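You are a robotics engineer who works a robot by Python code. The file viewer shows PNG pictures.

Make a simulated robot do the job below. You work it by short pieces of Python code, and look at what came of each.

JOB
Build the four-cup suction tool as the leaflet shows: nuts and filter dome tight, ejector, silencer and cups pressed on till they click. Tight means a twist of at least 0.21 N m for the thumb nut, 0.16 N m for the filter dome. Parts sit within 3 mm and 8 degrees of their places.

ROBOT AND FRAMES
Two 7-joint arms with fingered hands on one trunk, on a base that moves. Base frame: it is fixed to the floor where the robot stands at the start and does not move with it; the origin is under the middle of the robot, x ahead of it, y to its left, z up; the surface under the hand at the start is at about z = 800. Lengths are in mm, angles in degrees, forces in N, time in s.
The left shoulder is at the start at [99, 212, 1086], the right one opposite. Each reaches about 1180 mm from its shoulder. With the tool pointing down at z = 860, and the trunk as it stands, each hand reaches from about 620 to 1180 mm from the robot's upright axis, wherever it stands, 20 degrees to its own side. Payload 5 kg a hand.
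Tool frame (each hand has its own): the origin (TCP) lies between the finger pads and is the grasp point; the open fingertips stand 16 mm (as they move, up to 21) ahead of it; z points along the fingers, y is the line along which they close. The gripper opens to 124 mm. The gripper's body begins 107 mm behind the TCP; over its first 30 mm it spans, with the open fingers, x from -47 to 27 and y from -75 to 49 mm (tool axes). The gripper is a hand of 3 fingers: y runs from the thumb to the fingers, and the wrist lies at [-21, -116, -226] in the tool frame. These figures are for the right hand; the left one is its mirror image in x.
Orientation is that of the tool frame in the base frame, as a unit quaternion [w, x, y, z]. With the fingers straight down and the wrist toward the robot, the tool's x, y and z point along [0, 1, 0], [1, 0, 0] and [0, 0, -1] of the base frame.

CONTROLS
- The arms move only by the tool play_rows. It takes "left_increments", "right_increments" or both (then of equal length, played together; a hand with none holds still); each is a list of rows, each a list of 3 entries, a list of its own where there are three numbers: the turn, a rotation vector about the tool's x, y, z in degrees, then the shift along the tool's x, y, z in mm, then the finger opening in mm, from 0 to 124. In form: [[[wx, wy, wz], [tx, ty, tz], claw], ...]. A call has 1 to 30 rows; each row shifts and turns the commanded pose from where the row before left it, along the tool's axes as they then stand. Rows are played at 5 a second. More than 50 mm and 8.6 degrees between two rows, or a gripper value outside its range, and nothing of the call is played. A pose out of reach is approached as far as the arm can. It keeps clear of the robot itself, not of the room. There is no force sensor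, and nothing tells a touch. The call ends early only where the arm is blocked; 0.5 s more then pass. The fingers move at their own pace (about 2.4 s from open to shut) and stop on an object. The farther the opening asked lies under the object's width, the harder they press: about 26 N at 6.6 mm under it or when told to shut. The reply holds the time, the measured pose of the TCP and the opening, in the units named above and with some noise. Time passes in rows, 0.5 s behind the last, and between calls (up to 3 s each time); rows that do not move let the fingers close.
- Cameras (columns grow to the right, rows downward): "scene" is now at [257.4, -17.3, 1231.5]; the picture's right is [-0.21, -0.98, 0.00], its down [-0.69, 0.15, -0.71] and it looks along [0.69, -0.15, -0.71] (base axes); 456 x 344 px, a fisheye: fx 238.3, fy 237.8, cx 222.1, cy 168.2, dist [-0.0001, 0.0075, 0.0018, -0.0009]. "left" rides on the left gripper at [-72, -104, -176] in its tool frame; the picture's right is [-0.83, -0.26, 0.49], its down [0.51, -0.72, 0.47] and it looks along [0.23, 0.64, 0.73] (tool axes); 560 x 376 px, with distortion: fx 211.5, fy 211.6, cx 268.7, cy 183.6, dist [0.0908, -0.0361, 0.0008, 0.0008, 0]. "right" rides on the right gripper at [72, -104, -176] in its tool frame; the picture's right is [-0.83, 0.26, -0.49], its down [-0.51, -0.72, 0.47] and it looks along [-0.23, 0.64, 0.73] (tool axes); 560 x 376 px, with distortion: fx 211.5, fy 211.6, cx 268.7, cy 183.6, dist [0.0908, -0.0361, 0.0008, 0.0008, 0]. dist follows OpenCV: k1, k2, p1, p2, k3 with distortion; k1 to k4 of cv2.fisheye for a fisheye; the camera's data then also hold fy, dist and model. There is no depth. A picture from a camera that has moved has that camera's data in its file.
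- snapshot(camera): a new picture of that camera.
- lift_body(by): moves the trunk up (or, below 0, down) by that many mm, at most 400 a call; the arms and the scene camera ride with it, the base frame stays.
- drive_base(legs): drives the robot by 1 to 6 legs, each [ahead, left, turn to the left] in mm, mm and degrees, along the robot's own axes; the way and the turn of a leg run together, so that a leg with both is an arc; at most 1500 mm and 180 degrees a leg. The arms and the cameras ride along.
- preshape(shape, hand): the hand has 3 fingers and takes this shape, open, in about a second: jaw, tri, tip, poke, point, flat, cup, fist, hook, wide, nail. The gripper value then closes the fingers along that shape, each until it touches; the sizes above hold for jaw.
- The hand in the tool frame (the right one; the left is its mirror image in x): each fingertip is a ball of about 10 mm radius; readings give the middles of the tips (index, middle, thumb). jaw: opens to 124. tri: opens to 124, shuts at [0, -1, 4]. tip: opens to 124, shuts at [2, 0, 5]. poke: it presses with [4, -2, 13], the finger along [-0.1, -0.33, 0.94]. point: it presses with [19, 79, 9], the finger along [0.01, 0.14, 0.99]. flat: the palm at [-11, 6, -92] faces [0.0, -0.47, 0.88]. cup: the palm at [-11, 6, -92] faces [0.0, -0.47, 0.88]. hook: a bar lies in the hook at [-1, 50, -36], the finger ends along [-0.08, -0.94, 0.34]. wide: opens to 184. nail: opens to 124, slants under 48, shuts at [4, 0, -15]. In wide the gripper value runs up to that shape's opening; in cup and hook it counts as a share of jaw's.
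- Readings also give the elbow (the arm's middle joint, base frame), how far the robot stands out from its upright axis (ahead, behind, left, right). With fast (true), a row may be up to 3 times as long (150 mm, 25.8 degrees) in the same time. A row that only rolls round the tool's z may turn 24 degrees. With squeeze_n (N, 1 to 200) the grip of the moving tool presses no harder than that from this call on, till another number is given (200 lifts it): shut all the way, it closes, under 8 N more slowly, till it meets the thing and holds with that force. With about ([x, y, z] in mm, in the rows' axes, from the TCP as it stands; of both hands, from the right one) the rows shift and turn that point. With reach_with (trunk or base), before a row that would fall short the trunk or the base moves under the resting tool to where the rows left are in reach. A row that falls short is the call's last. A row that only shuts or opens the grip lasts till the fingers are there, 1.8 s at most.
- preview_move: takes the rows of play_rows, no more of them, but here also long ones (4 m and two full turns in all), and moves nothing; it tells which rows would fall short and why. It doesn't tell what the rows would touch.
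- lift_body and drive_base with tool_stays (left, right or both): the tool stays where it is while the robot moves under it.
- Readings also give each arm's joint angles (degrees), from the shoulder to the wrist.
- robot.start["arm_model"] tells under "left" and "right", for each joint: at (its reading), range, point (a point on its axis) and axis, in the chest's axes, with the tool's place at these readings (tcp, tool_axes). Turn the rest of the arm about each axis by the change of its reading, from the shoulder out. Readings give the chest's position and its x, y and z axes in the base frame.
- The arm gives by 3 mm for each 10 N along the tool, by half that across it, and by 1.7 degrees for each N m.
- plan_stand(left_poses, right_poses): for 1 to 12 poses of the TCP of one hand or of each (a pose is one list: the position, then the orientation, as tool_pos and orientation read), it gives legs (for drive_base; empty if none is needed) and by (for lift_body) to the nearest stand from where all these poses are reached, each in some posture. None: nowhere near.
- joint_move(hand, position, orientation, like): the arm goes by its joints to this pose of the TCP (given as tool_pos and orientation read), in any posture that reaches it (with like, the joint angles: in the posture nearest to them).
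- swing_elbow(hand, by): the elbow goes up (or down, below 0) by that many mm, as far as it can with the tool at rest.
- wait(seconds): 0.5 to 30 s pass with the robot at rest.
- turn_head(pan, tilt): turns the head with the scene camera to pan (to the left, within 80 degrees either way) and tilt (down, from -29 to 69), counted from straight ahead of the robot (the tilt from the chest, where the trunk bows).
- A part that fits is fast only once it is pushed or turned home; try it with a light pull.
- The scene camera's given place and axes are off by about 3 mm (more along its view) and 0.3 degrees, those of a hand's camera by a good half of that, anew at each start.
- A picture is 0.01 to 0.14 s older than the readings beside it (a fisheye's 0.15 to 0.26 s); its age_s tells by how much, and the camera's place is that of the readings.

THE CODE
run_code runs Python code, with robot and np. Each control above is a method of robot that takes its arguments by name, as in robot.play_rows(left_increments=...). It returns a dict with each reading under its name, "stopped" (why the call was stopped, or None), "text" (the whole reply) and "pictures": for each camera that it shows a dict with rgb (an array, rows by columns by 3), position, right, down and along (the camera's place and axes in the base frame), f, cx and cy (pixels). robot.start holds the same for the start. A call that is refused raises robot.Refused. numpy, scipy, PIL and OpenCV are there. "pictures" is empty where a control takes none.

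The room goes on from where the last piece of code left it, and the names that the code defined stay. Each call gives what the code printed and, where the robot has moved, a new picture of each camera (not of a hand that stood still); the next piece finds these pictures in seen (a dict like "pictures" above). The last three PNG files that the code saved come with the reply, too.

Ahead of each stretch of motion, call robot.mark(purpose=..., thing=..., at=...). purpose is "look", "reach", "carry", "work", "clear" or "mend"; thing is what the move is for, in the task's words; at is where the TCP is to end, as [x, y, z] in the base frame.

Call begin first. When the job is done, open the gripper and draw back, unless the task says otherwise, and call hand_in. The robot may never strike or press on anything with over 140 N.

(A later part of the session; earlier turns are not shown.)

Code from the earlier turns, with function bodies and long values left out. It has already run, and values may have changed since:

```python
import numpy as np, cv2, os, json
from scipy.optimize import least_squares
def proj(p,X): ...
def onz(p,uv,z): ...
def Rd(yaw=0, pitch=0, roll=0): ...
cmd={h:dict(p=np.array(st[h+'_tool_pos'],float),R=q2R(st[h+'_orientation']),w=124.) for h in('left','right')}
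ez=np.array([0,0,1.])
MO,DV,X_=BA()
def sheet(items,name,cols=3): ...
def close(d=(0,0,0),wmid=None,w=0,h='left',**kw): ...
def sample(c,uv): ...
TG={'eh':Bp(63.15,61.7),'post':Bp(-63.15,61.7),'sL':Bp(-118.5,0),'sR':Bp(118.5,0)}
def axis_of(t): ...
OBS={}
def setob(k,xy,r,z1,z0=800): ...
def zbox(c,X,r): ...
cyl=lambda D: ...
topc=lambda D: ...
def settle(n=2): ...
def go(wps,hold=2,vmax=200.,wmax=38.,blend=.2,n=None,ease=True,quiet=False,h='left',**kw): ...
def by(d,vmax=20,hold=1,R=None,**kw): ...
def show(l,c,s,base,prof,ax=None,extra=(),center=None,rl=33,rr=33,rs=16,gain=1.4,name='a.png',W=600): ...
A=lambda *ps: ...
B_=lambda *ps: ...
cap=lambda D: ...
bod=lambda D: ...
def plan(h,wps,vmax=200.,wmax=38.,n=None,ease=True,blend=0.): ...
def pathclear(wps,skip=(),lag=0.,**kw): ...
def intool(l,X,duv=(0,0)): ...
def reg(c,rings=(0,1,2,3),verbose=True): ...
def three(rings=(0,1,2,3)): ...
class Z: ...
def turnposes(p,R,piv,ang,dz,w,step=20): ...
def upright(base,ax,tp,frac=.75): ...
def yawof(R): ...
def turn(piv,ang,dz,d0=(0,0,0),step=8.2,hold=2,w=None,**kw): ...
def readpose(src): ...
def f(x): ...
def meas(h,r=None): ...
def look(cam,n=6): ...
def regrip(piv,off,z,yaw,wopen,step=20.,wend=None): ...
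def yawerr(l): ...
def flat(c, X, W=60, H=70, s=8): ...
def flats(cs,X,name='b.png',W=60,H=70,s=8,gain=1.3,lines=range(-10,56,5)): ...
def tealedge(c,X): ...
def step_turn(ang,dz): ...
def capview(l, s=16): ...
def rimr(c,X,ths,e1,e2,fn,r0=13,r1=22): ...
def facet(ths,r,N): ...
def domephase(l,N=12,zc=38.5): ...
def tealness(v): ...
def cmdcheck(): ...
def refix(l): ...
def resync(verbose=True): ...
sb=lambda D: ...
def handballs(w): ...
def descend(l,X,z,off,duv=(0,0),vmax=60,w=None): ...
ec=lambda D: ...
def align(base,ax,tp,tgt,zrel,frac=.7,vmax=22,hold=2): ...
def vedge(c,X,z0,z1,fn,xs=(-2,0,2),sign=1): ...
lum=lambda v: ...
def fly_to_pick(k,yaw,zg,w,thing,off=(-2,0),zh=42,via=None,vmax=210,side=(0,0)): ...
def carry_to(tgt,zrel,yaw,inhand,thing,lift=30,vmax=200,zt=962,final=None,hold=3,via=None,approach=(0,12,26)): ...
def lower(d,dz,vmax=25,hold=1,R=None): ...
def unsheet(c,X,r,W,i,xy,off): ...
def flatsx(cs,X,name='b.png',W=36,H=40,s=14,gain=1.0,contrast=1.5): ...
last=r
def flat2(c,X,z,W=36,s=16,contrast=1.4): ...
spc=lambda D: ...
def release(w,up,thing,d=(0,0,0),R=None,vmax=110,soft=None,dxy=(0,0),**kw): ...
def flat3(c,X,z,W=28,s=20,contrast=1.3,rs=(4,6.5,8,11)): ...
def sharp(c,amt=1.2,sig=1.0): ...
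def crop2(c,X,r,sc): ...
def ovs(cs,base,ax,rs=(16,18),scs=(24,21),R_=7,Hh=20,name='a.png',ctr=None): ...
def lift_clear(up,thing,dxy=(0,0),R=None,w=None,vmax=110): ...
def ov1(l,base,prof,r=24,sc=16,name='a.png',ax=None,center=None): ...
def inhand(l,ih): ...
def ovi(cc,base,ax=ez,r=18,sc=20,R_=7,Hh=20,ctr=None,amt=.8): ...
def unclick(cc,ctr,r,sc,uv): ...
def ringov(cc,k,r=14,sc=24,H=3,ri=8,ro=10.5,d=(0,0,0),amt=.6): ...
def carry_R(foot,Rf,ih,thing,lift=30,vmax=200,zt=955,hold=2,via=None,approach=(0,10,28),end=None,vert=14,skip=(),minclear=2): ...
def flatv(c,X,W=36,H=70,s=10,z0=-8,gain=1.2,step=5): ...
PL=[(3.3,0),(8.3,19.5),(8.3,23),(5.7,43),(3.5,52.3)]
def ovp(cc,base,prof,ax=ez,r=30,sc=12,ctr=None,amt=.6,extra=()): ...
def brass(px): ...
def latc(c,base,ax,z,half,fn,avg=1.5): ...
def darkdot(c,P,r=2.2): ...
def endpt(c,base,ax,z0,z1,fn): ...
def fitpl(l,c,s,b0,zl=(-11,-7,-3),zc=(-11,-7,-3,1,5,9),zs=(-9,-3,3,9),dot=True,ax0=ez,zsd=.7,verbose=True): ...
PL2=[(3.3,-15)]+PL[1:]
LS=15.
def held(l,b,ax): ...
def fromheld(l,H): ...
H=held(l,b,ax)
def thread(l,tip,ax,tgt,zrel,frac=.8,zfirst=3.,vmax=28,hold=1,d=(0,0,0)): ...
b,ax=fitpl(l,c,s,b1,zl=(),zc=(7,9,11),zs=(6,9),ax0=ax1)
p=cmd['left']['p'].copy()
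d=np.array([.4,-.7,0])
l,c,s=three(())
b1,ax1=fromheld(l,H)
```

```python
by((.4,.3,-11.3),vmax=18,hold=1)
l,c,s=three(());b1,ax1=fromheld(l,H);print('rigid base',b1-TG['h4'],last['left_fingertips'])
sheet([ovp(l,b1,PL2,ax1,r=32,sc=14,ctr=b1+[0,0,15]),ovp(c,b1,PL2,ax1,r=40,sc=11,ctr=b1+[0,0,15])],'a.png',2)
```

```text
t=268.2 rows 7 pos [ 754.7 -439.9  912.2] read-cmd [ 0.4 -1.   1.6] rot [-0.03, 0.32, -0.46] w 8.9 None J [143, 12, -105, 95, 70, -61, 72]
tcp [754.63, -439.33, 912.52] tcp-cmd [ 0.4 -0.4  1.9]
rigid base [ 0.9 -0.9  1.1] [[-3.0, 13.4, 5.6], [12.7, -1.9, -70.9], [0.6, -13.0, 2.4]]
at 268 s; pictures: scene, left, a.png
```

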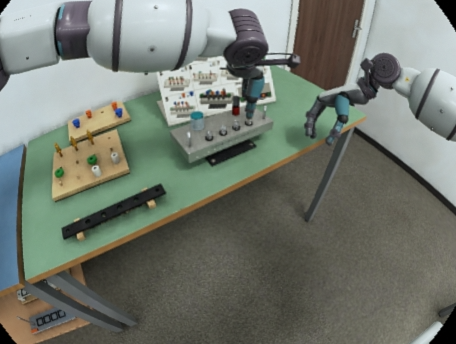

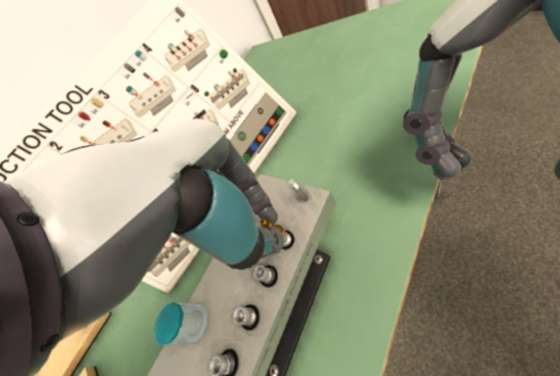

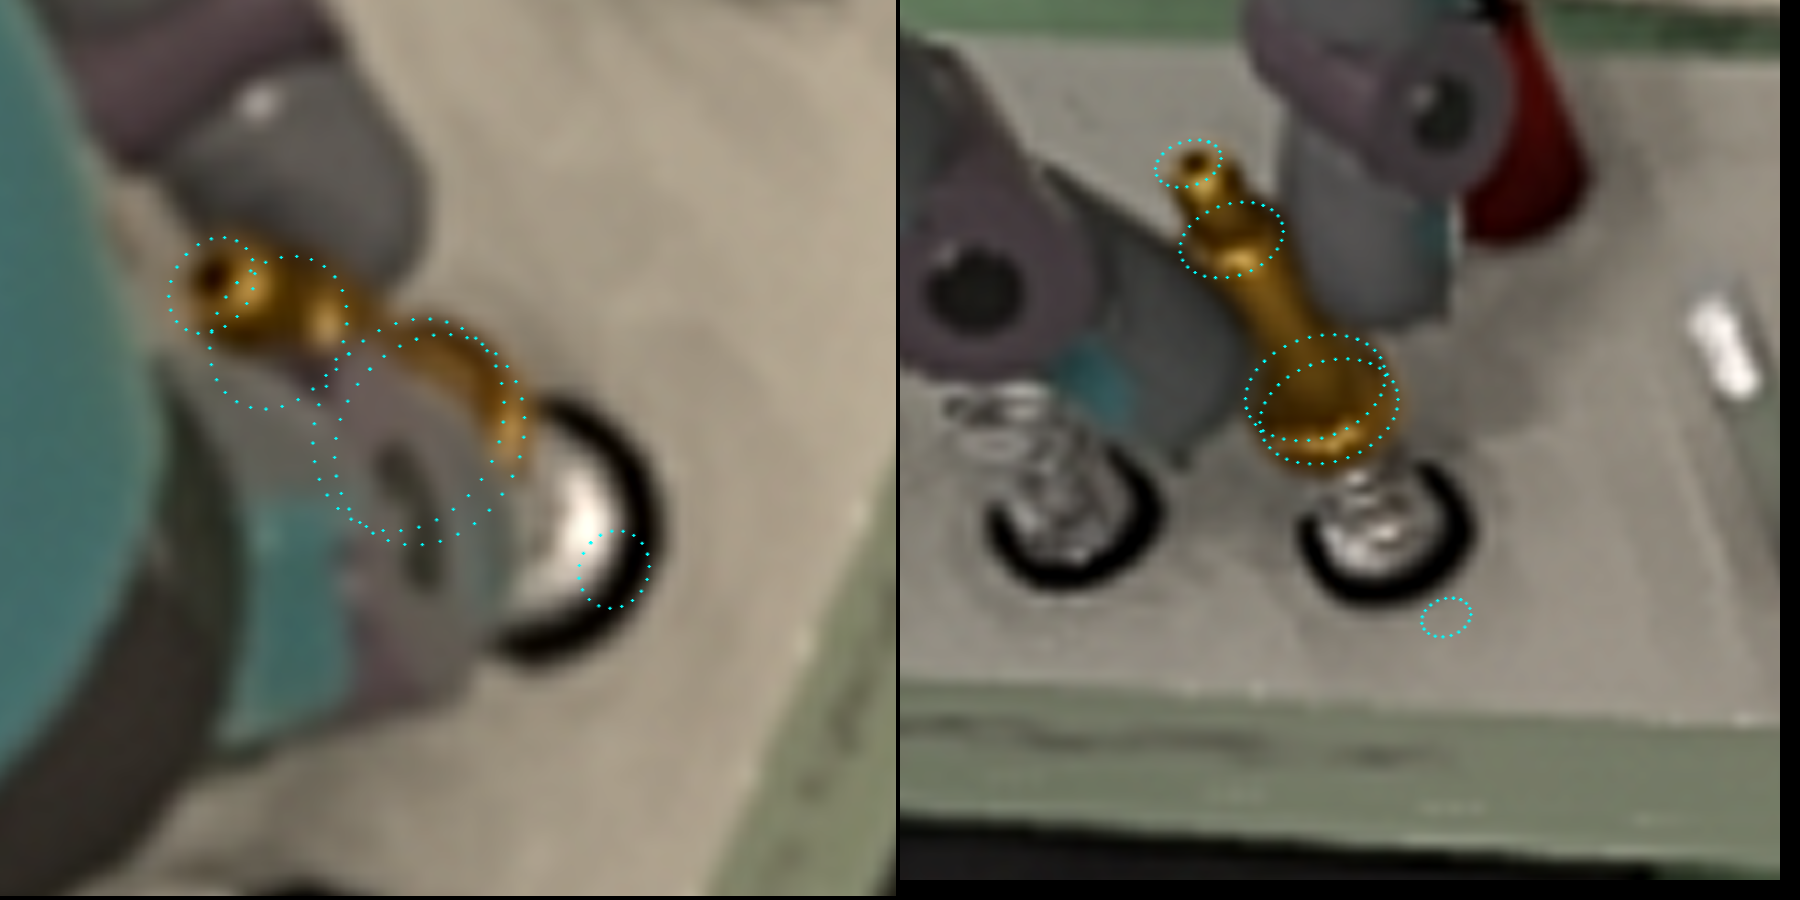

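```python
release(22,40,'plunger in the fourth hole',soft=[13],dxy=(0,2))
setob('h4',TG['h4'],6.5,921)
l,c,s=three(());lq,cq=l,c
ims=[ovp(l,TG['h4'],PL,r=32,sc=10),ovp(c,TG['h4'],PL,r=40,sc=8)]
fly_to_pick('pl3',-20,860.3,23,'plunger',off=(-1.3,-.3),via=(775,-190,965),zh=36)
l=look('left');print(l['tp'][0],intool(l,np.r_[X_['pl3'][:2],860]))
sheet(ims+[ovp(l,np.r_[X_['pl3'][:2],818.3],PL,r=26,sc=12)],'a.png',3)
```

```text
released t 270.8 [ 754.  -436.7  951.7] 21.1 None
tcp [754.23, -435.93, 951.22] tcp-cmd [ 0.4  0.7 -0. ]
path clearance (14.5, 'pl3', [838.0, 33.0, 896.0])
t=274.4 rows 17 pos [839.2  32.2 894.8] read-cmd [ 1.1 -1.  -1.2] rot [-0.19, -0.13, 0.05] w 21.1 None J [142, 54, -108, 96, 83, -49, 26]
[839.   32.8 894.8] [-1.  -2.5 34.8]
at 274 s; pictures: scene, left, a.png
```

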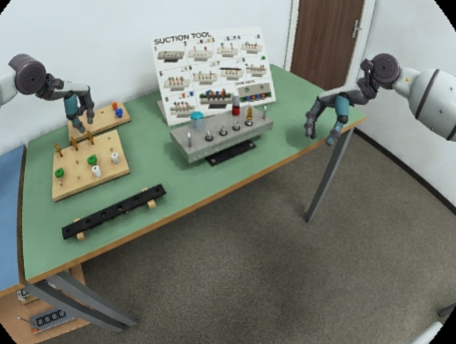

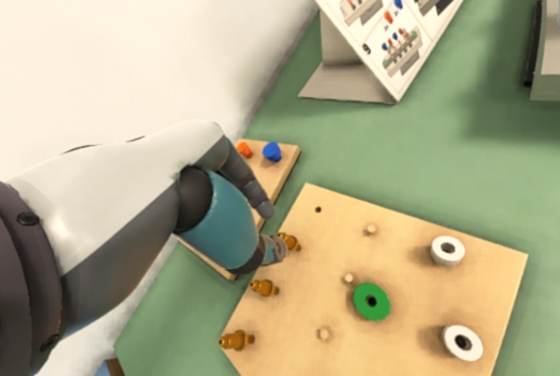

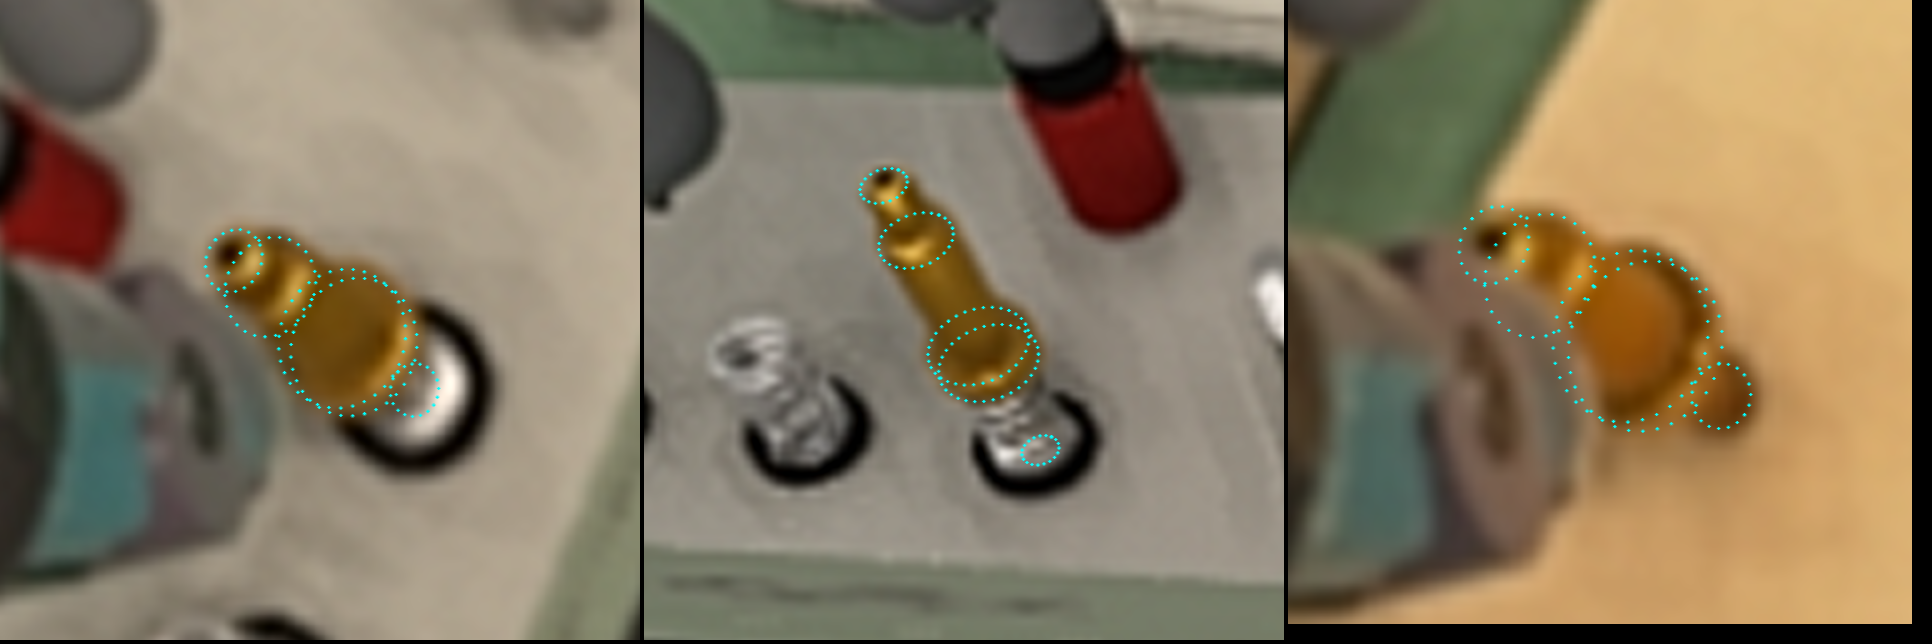

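```python
def plpos(l,k,zb=818.3):
    P=np.r_[X_[k][:2],zb+52.5];u=darkdot(l,P,3.);u=darkdot(l,onz(l,u,P[2]));T=onz(l,u,P[2]);return np.r_[T[:2],855.]
Xs=plpos(l,'pl3');print(Xs)
descend(l,Xs,860.8,(-.7,0),w=21)
l=look('left');Xs=plpos(l,'pl3');print(l['tp'][0],intool(l,Xs))
sheet([ovp(l,np.r_[Xs[:2],818.3],PL,r=26,sc=12)],'a.png',1)
```

```text
[836.8  32.5 855. ]
part in tool [-0.9 -2.1 39.8] shift [-2.1  0.5  0. ] -34.0
t=275.8 rows 6 pos [836.2  33.3 861.9] read-cmd [ 0.1 -0.4 -0.1] rot [-0.09, -0.07, 0.05] w 20.0 None J [139, 54, -108, 96, 81, -47, 27]
[836.1  33.9 861.4] [-1.1  0.6  6.4]
at 276 s; pictures: scene, left, a.png
```

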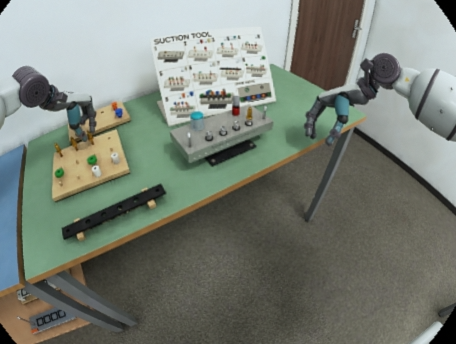

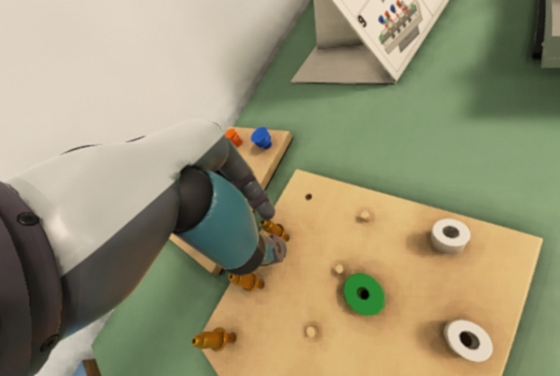

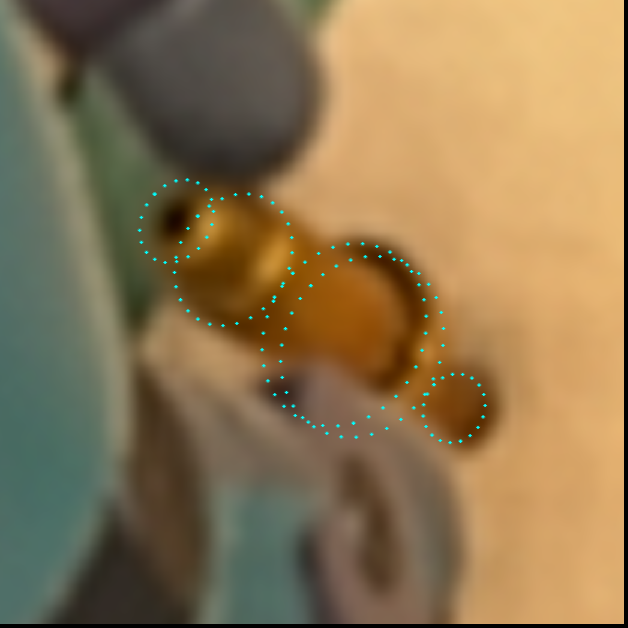

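```python
def plunger_carry(k,hk,yw=-21,zrel=25,via=(785,-190,985)):
    global l,c,s,b,ax,H
    del OBS[k]
    ih=np.array([-.6,0,43.2+LS])
    carry_R(TG[hk]+[0,0,zrel],Rd(yw),ih,'plunger',lift=24,via=via,zt=998,approach=(-8,22,26),end=868.5-LS,vert=12,hold=2)
    l,c,s=three(())
    b,ax=fitpl(l,c,s,inhand(l,[-.6,0,43.2]));H=held(l,b,ax)
    print('end',[round(endpt(cc,b,ax,-22,-8,brass),1) for cc in(l,c,s)],'tip',b-LS*ax-TG[hk],'H',H[0])
    sheet([ovp(l,b,PL2,ax,r=32,sc=12,ctr=b+[0,0,5],extra=[(TG[hk],[(7,19.5),(5,19.5)])]),ovp(c,b,PL2,ax,r=42,sc=9,ctr=b+[0,0,10],extra=[(TG[hk],[(7,19.5),(5,19.5)])])],'a.png',2)
close(squeeze_n=13)
assert 5<last['left_width']<13
plunger_carry('pl3','h3')
```

```text
t=277.3 closed pos [836.3  33.3 862.1] bias [ 0.2 -0.4  0.1] w 9.4 tips [[-2.9, 12.5, 5.2], [13.4, -4.3, -63.9], [-1.0, -13.2, 3.4]] None
path clearance (25.3, 'pl2', [836.0, 34.0, 866.0])
t=281.4 rows 20 pos [ 739.8 -400.8  950.3] read-cmd [-0.3 -1.3 -1.4] rot [-0.09, -0.06, -0.19] w 9.4 None J [147, 17, -104, 100, 74, -62, 69]
tcp [740.53, -400.36, 951.23] tcp-cmd [ 0.4 -0.9 -0.5]
res [0.3, 0.4, 0.6, -0.0, -0.1, -0.2, -0.2, -0.2, -0.3, -1.0, -1.2, -1.2, -1.2, -0.0, 0.2]
widths [np.float64(6.0), np.float64(6.2), np.float64(6.2), np.float64(6.5), np.float64(6.6), np.float64(6.7), np.float64(6.7), np.float64(6.7), np.float64(6.8), np.float64(8.8), np.float64(8.9), np.float64(9.7), np.float64(10.9)]
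tilt [ 2.2 -0.6] sd [0.2 0.2 0.7 0.7 0.4]
end [np.float64(-16.2), np.float64(-15.0), np.float64(-14.9)] tip [ 1.  -0.8 24.6] H [-0.3 -0.1 43.1]
at 281 s; pictures: scene, left, a.png
```

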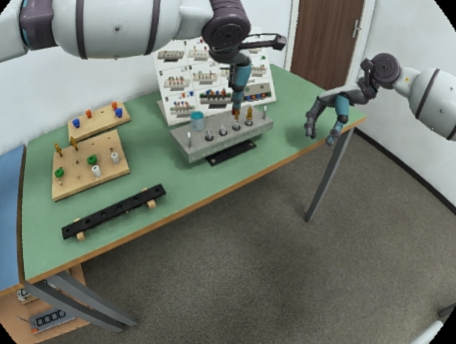

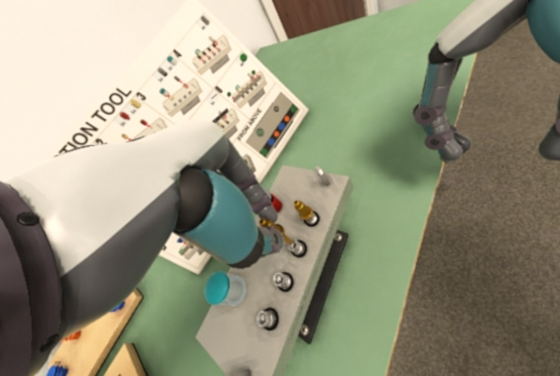

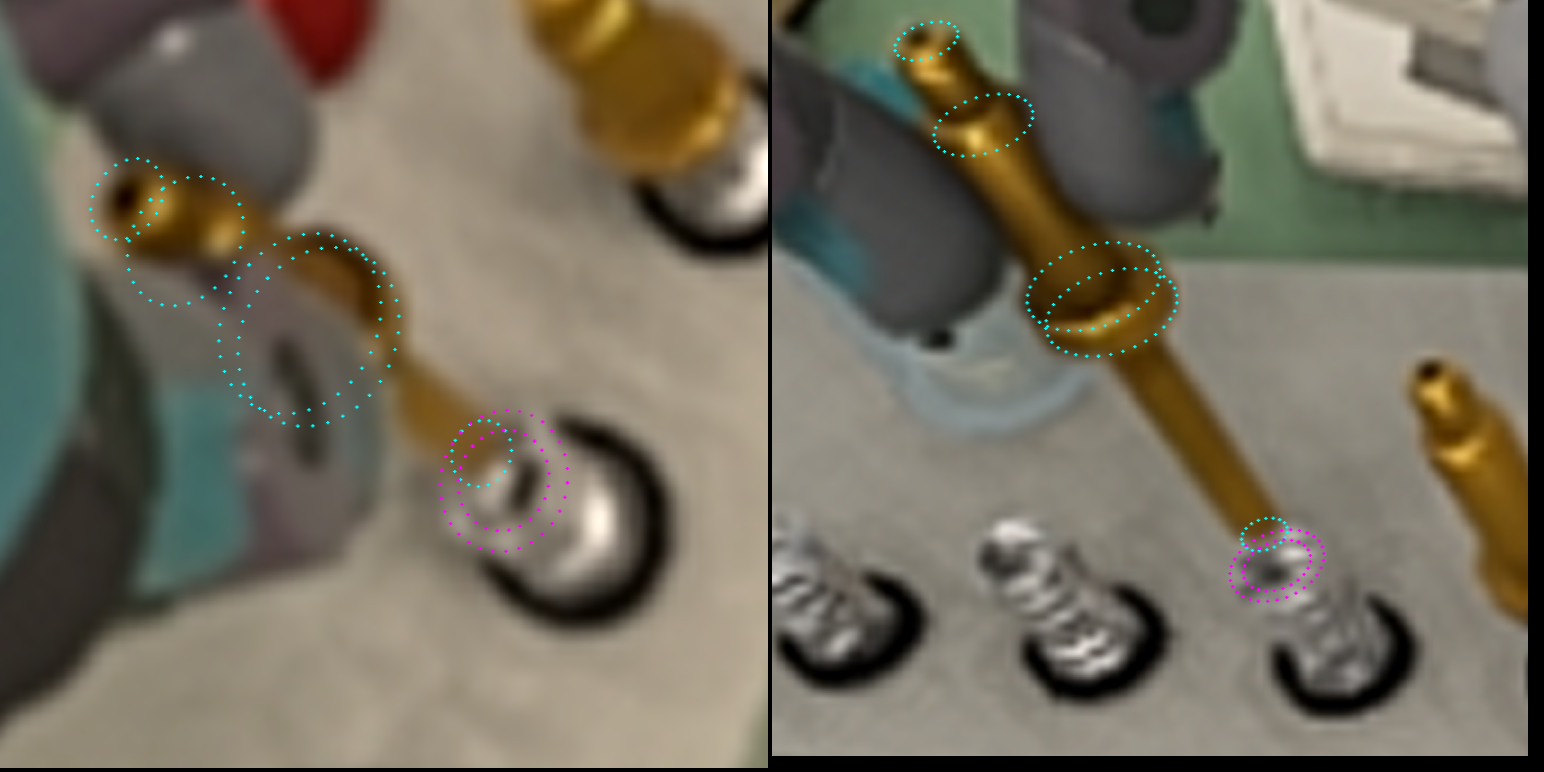

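```python
def plook(hk):
    global l,c,s,b1,ax1
    l,c,s=three(());b1,ax1=fromheld(l,H);print('rigid tip',b1-LS*ax1-TG[hk],'base',b1-TG[hk],last['left_fingertips'])
    sheet([ovp(l,b1,PL2,ax1,r=32,sc=12,ctr=b1+[0,0,15]),ovp(c,b1,PL2,ax1,r=42,sc=9,ctr=b1+[0,0,15])],'a.png',2)
thread(l,b-LS*ax,ax,TG['h3'],2.5,frac=.7,d=(.3,0,0))
plook('h3')
```

```text
move [-0.7  0.8  0. ] -22.1
t=283.4 rows 9 pos [ 738.  -398.7  927.5] read-cmd [ 0.2 -0.5 -2.1] rot [0.06, 0.31, -0.35] w 8.8 None J [146, 17, -106, 102, 70, -60, 72]
tcp [738.33, -397.99, 928.36] tcp-cmd [ 0.5  0.2 -1.2]
rigid tip [-0.   1.3  1.7] base [ 0.2  1.2 16.7] [[-2.9, 12.5, 5.2], [11.4, -1.9, -71.2], [-1.0, -13.2, 3.4]]
at 283 s; pictures: scene, left, a.png
```

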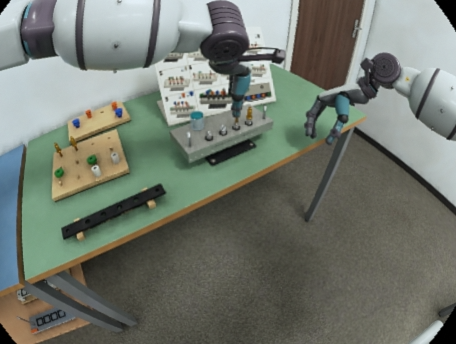

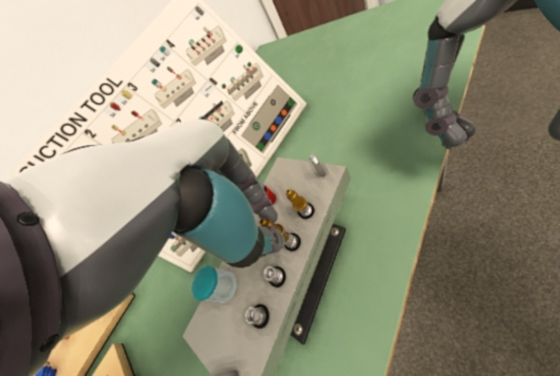

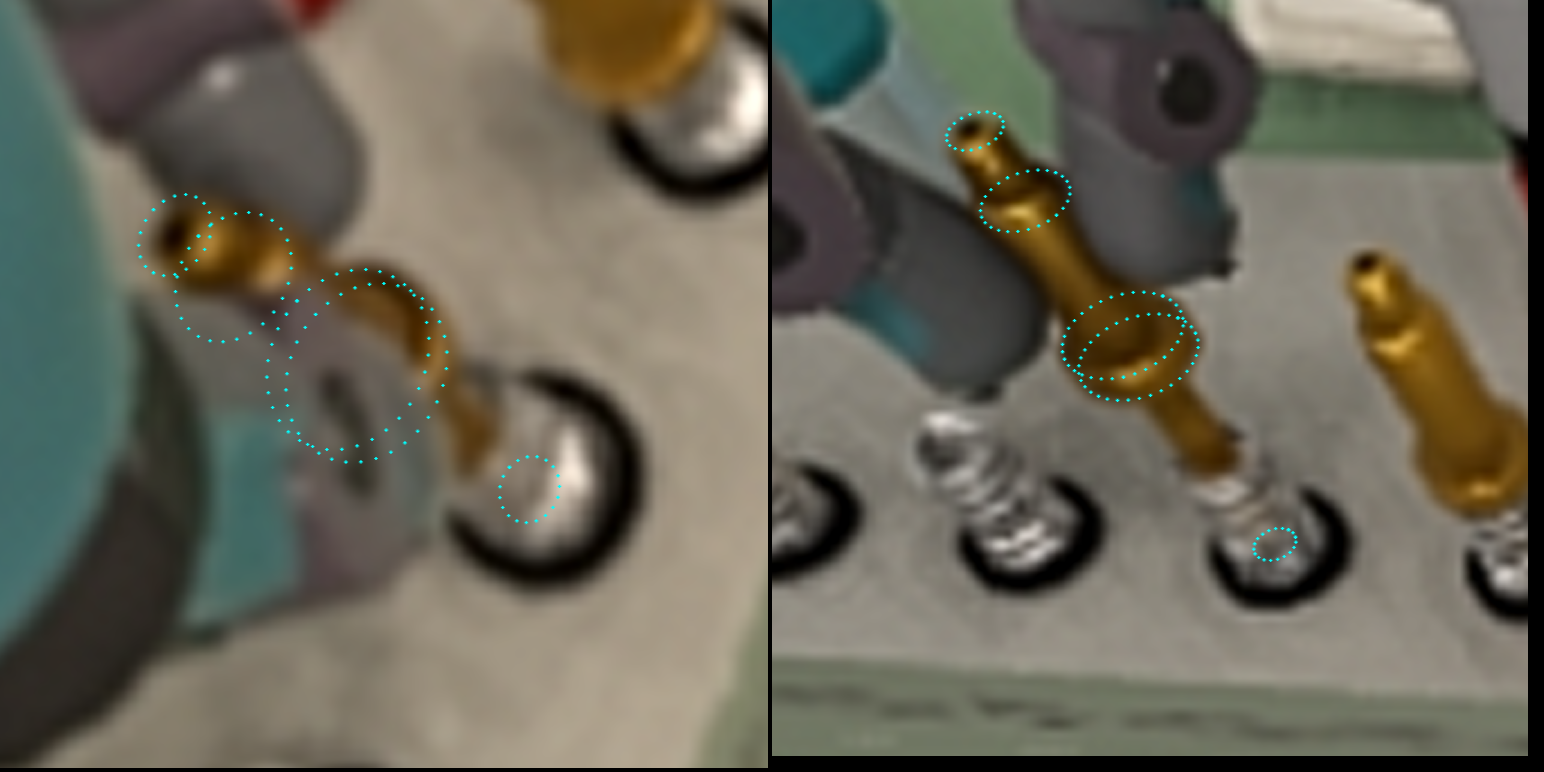

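```python
p=cmd['left']['p'].copy();d=np.array([0,-1.1,0])
go([(p+d+[0,0,-.4],None,None,6),(p+d+[0,0,-5.5],None,None,12)],blend=.03,hold=1)
plook('h3')
```

```text
t=285.1 rows 7 pos [ 738.4 -400.   923.1] read-cmd [ 0.6 -0.7 -1. ] rot [0.06, 0.31, -0.35] w 8.8 None J [146, 17, -106, 102, 69, -60, 73]
tcp [738.05, -399.67, 923.87] tcp-cmd [ 0.2 -0.4 -0.2]
rigid tip [-0.3 -0.4 -2.7] base [-0.  -0.5 12.3] [[-2.9, 12.5, 5.2], [11.4, -1.9, -71.2], [-1.0, -13.2, 3.4]]
at 285 s; pictures: scene, left, a.png
```

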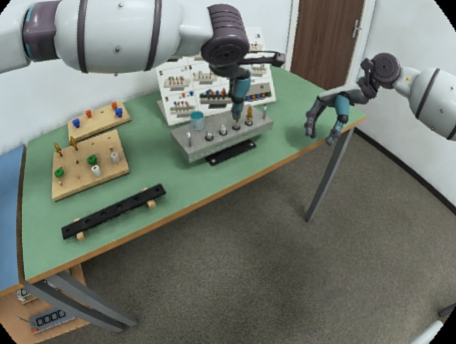

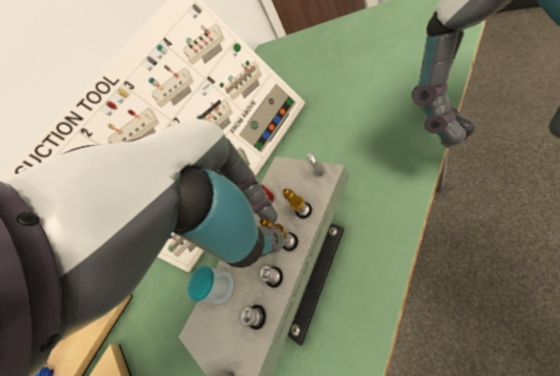

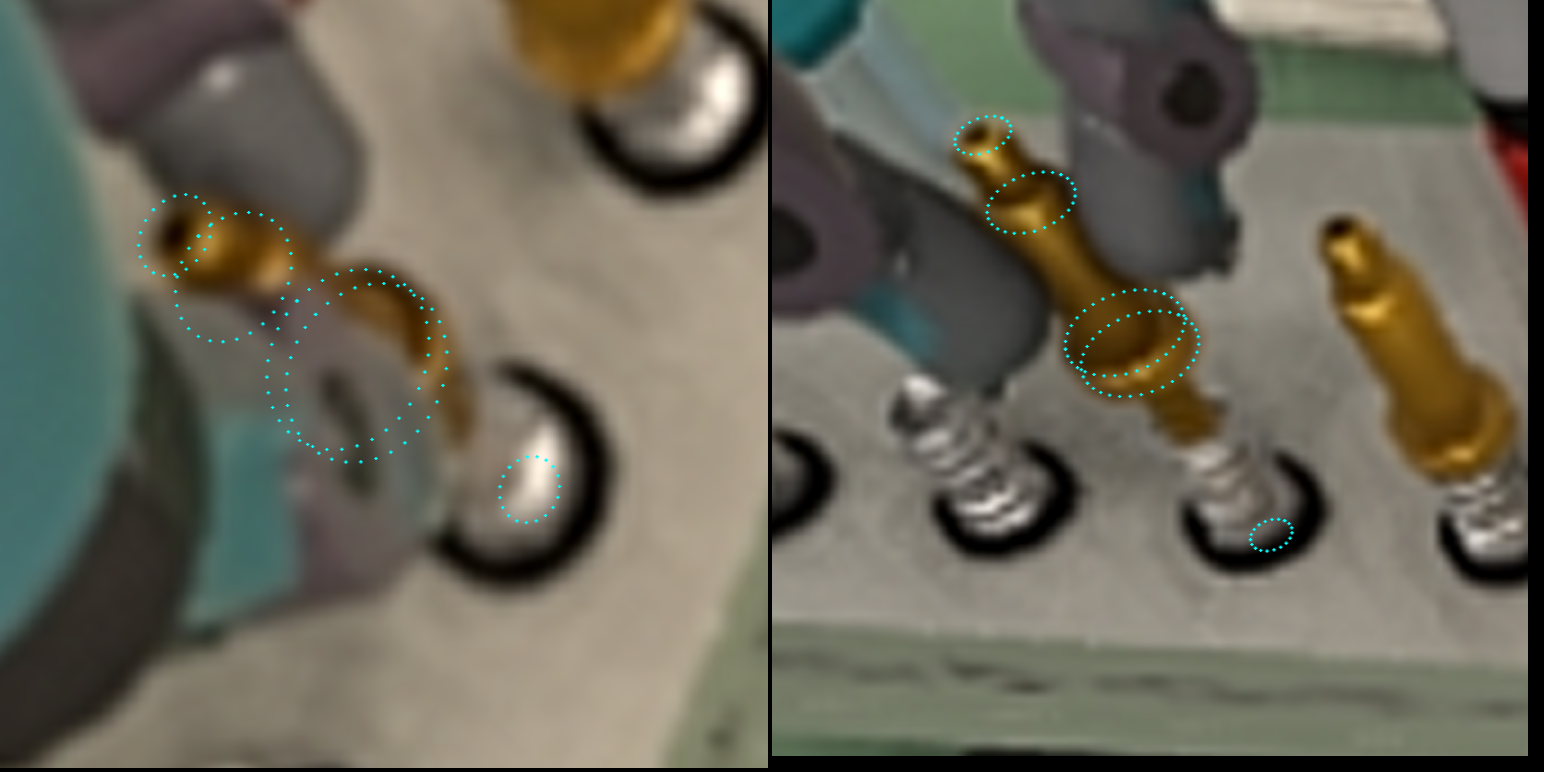

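```python
by((0,.2,-11.3),vmax=18,hold=1)
plook('h3')
```

```text
t=286.6 rows 7 pos [ 737.  -401.8  911.5] read-cmd [-0.8 -2.7 -1.3] rot [0.06, 0.31, -0.35] w 8.8 None J [145, 17, -106, 102, 68, -60, 73]
tcp [737.02, -399.39, 912.59] tcp-cmd [-0.8 -0.3 -0.2]
rigid tip [ -1.3  -0.1 -14. ] base [-1.1 -0.2  1. ] [[-2.9, 12.5, 5.2], [11.4, -1.9, -71.2], [-1.0, -13.2, 3.4]]
at 287 s; pictures: scene, left, a.png
```

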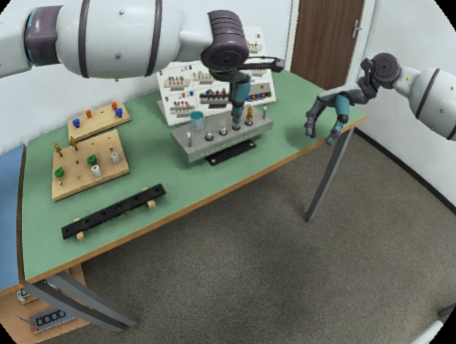

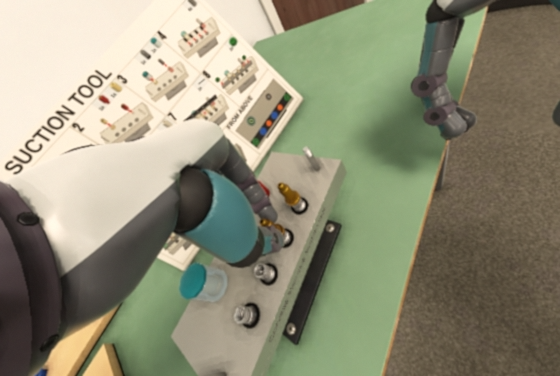

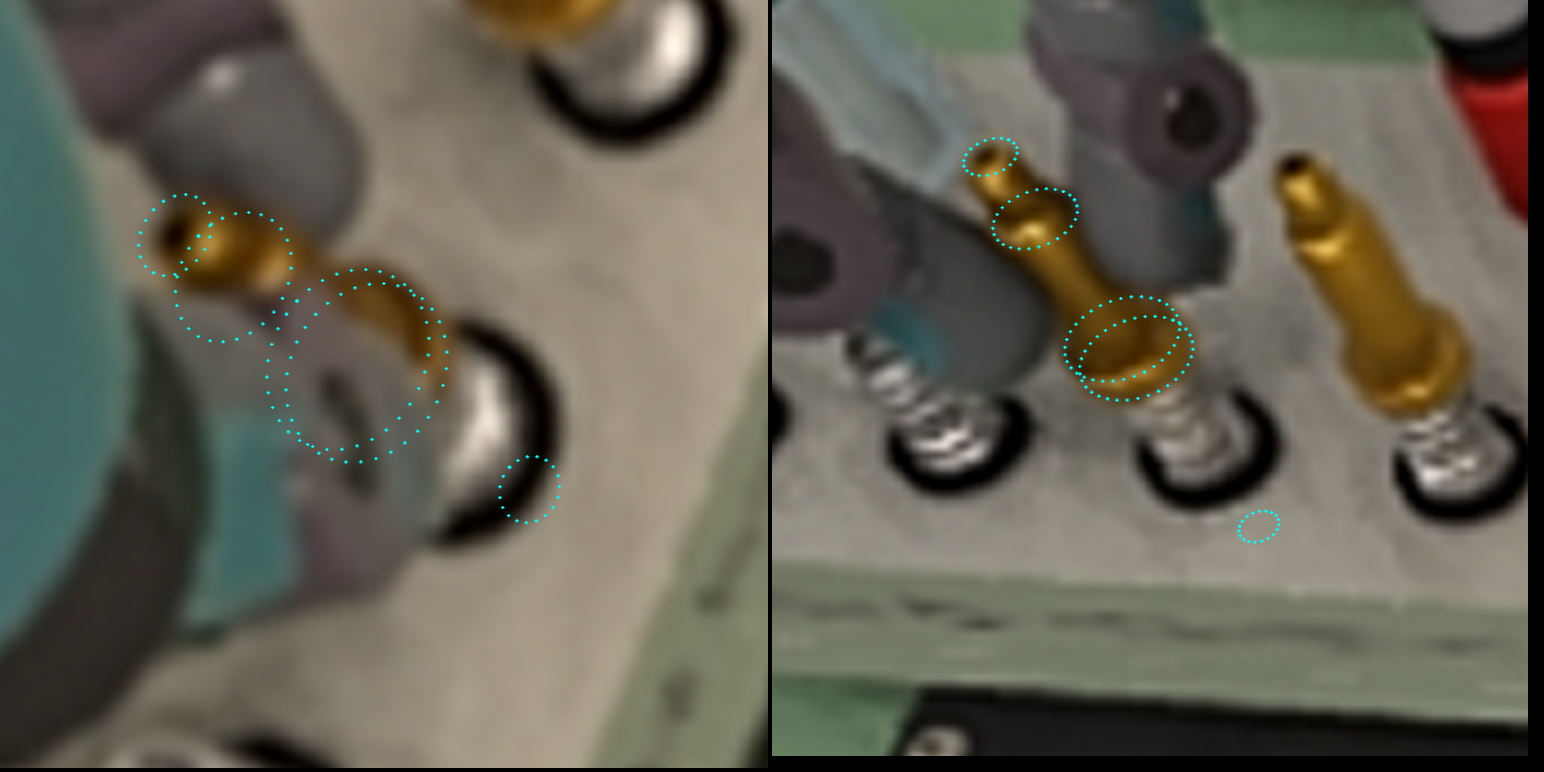

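```python
def next_plunger(hk,k,name):
    global l,c,s,Xs
    release(22,40,name,soft=[13],dxy=(0,2));setob(hk,TG[hk],6.5,921)
    l,c,s=three(());ims=[ovp(c,TG[hk],PL,r=40,sc=8)]
    fly_to_pick(k,-20,860.3,23,'plunger',off=(-1.3,-.3),via=(765,-180,965),zh=36)
    l=look('left');Xs=plpos(l,k);print(Xs,l['tp'][0],intool(l,Xs))
    sheet(ims+[ovp(l,np.r_[Xs[:2],818.3],PL,r=26,sc=12)],'a.png',2)
next_plunger('h3','pl2','plunger in the third hole')
```

```text
released t 289.2 [ 736.6 -398.3  953.2] 22.0 None
tcp [736.78, -397.05, 953.07] tcp-cmd [-2.   0.5  0.7]
path clearance (14.5, 'pl2', [822.0, 86.0, 896.0])
t=292.8 rows 17 pos [823.6  86.5 893.4] read-cmd [ 1.8  0.3 -2.6] rot [-0.23, 0.12, -0.36] w 22.0 None J [144, 59, -110, 96, 87, -49, 19]
[820.4  86.  855. ] [824.   86.9 893.7] [-1.9 -3.1 38.7]
at 293 s; pictures: scene, left, a.png
```

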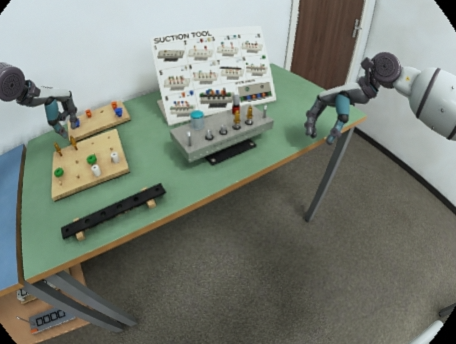

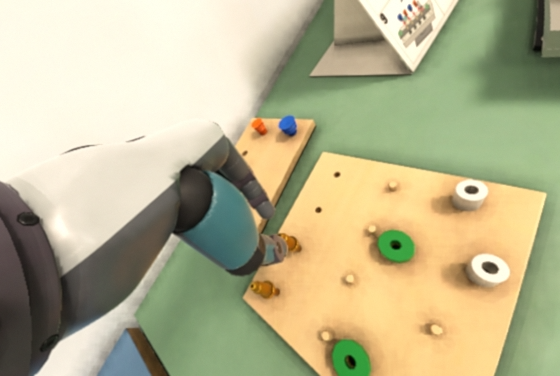

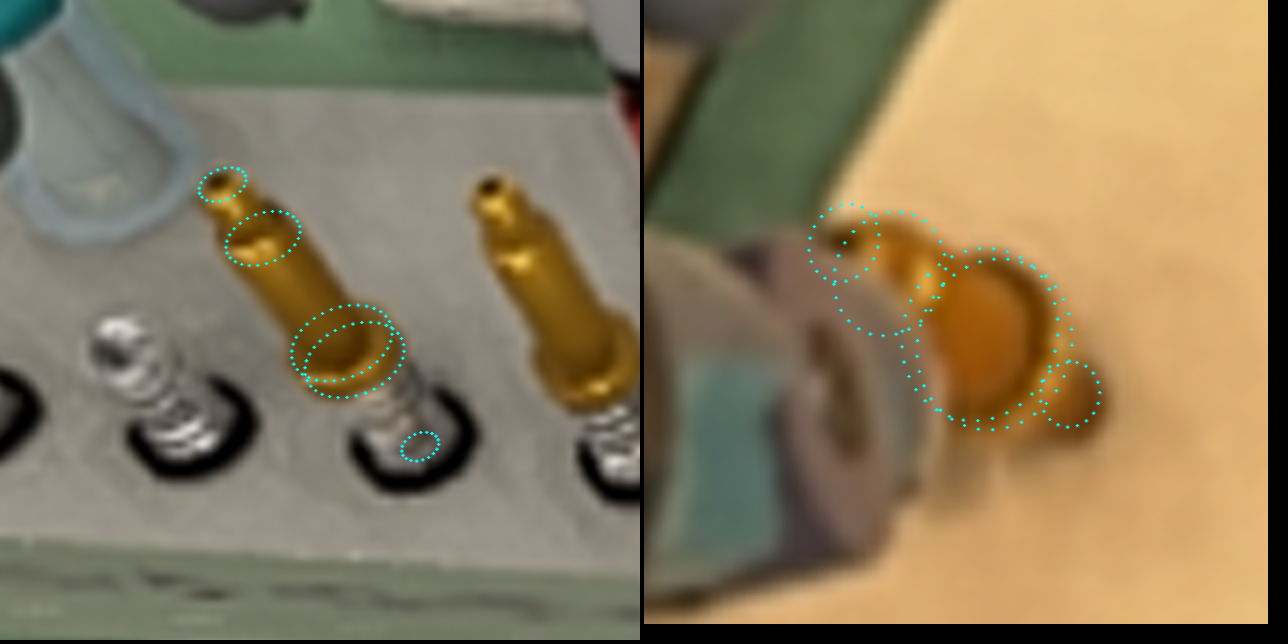

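```python
descend(l,Xs,860.4,(-.7,0),w=21)
l=look('left');Xs=plpos(l,'pl2');print(l['tp'][0],intool(l,Xs))
sheet([ovp(l,np.r_[Xs[:2],818.3],PL,r=26,sc=12)],'a.png',1)
```

```text
part in tool [-1.9 -3.1 38.7] shift [-3.4 -0.1  0. ] -33.3
t=294.3 rows 6 pos [819.6  86.  861.7] read-cmd [ 1.1 -0.1 -1. ] rot [-0.23, 0.12, -0.36] w 21.1 None J [142, 59, -112, 97, 85, -46, 20]
[819.3  87.2 861.5] [-1.1 -0.7  6.5]
at 294 s; pictures: scene, left, a.png
```

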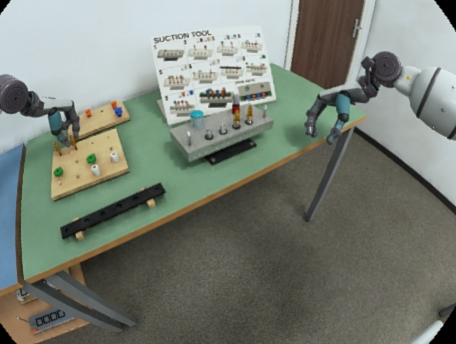

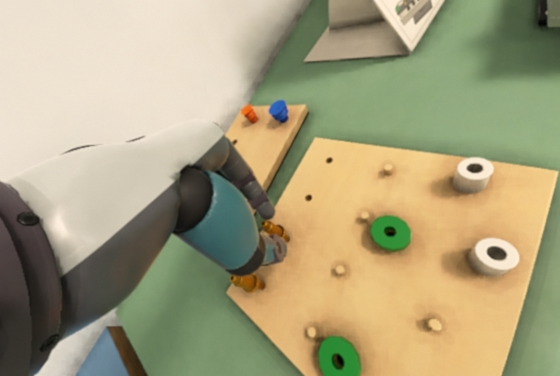

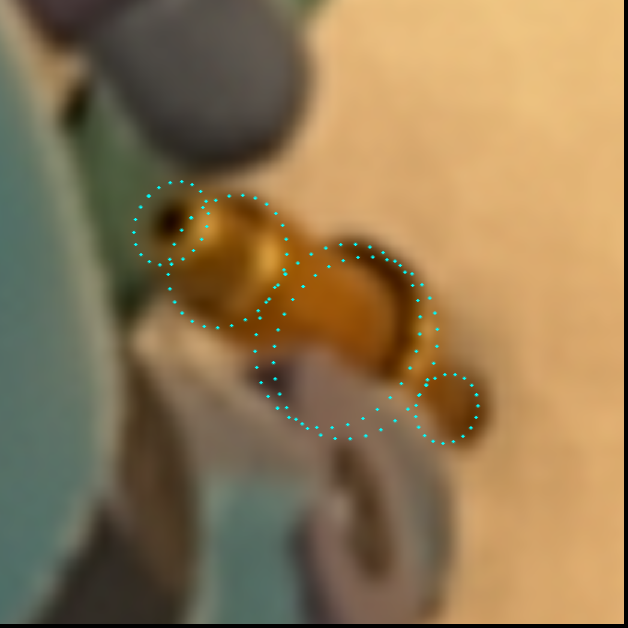

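```python
close(squeeze_n=13)
assert 5<last['left_width']<13
plunger_carry('pl2','h2',yw=-18,via=(765,-170,985))
```

```text
t=295.8 closed pos [819.7  85.9 861.5] bias [ 1.2 -0.2 -1.2] w 7.9 tips [[-2.7, 12.2, 4.8], [12.7, -5.2, -63.0], [0.3, -13.9, 2.4]] None
path clearance (25.9, 'pl1', [818.0, 86.0, 867.0])
t=300.0 rows 20 pos [ 725.3 -361.7  949.7] read-cmd [ 0.2 -1.6 -2. ] rot [-0.04, 0.25, -0.23] w 7.4 None J [149, 21, -106, 105, 73, -63, 73]
tcp [725.36, -360.11, 950.64] tcp-cmd [ 0.3 -0.  -1.1]
res [-0.2, -0.1, 0.9, -0.4, -0.2, 0.0, -0.1, 0.1, 0.3, -0.3, -0.3, -0.3, -0.4, -0.1, -0.1]
widths [np.float64(6.1), np.float64(6.1), np.float64(6.1), np.float64(6.6), np.float64(6.8), np.float64(6.9), np.float64(6.9), np.float64(6.8), np.float64(6.8), np.float64(8.4), np.float64(8.4), np.float64(8.4), np.float64(8.6)]
tilt [ 1.2 -0.8] sd [0.2 0.2 0.7 0.7 0.4]
end [np.float64(-16.8), np.float64(-16.7), np.float64(-16.1)] tip [ 0.5  0.3 23.8] H [-0.4 -0.4 43.3]
at 300 s; pictures: scene, left, a.png
```

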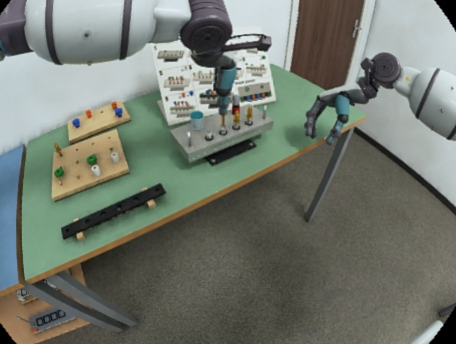

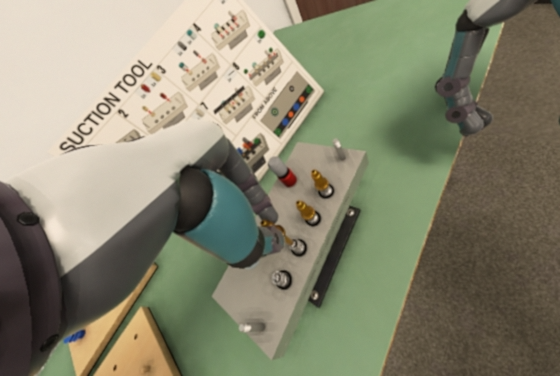

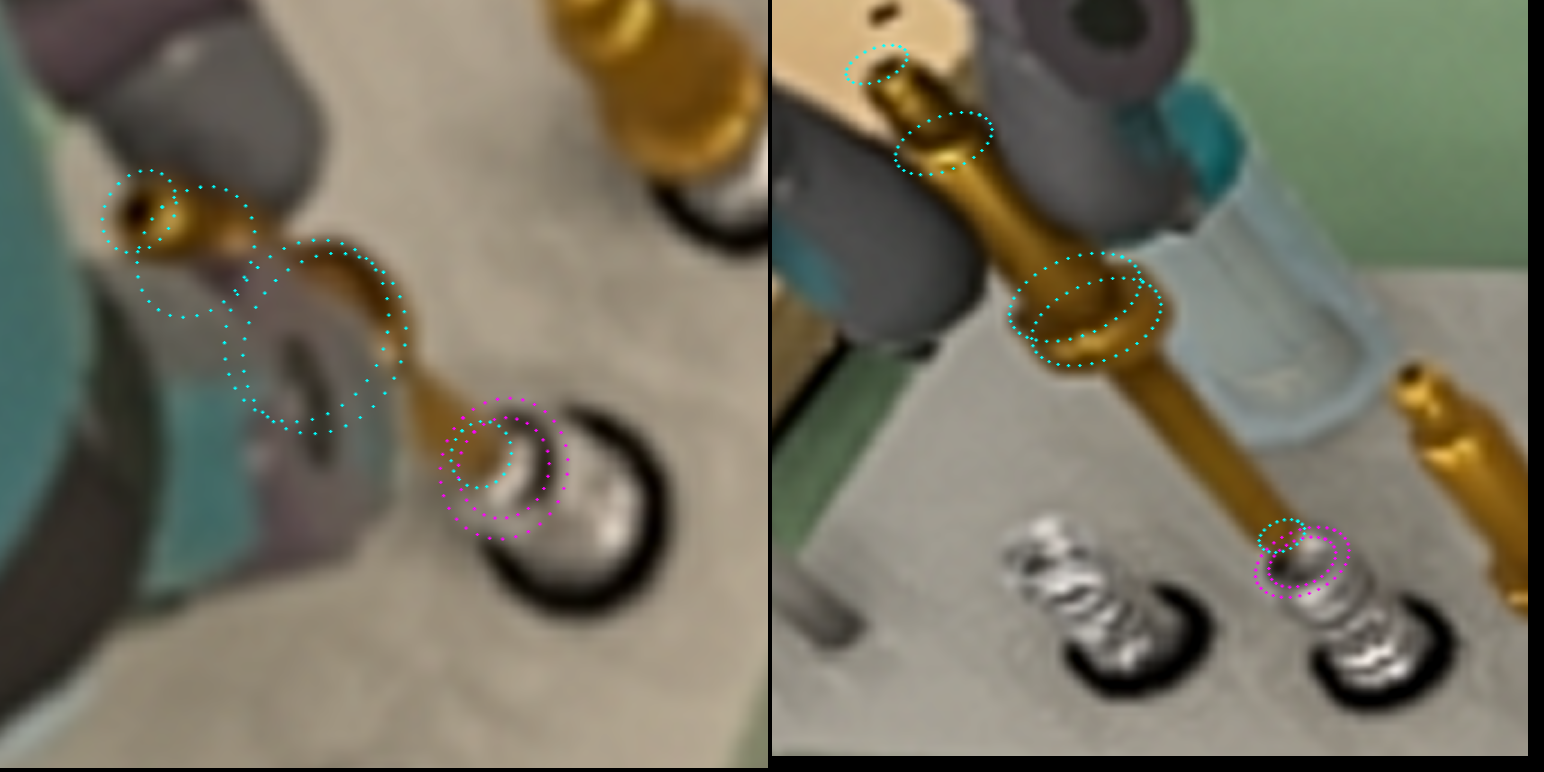

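```python
thread(l,b-LS*ax,ax,TG['h2'],3,frac=.7,d=(.4,-.6,0))
plook('h2')
```

```text
move [-0.1 -0.9  0. ] -20.8
t=301.8 rows 8 pos [ 723.  -361.3  930.7] read-cmd [-1.2 -0.9 -0.2] rot [-0.08, 0.18, -0.39] w 7.4 None J [147, 21, -106, 107, 70, -62, 76]
tcp [722.86, -359.92, 930.47] tcp-cmd [-1.4  0.4 -0.4]
rigid tip [-1.2 -0.3  3.7] base [-1.1 -0.3 18.7] [[-3.1, 13.5, 5.1], [13.0, -3.7, -71.2], [-0.8, -12.9, 3.4]]
at 302 s; pictures: scene, left, a.png
```

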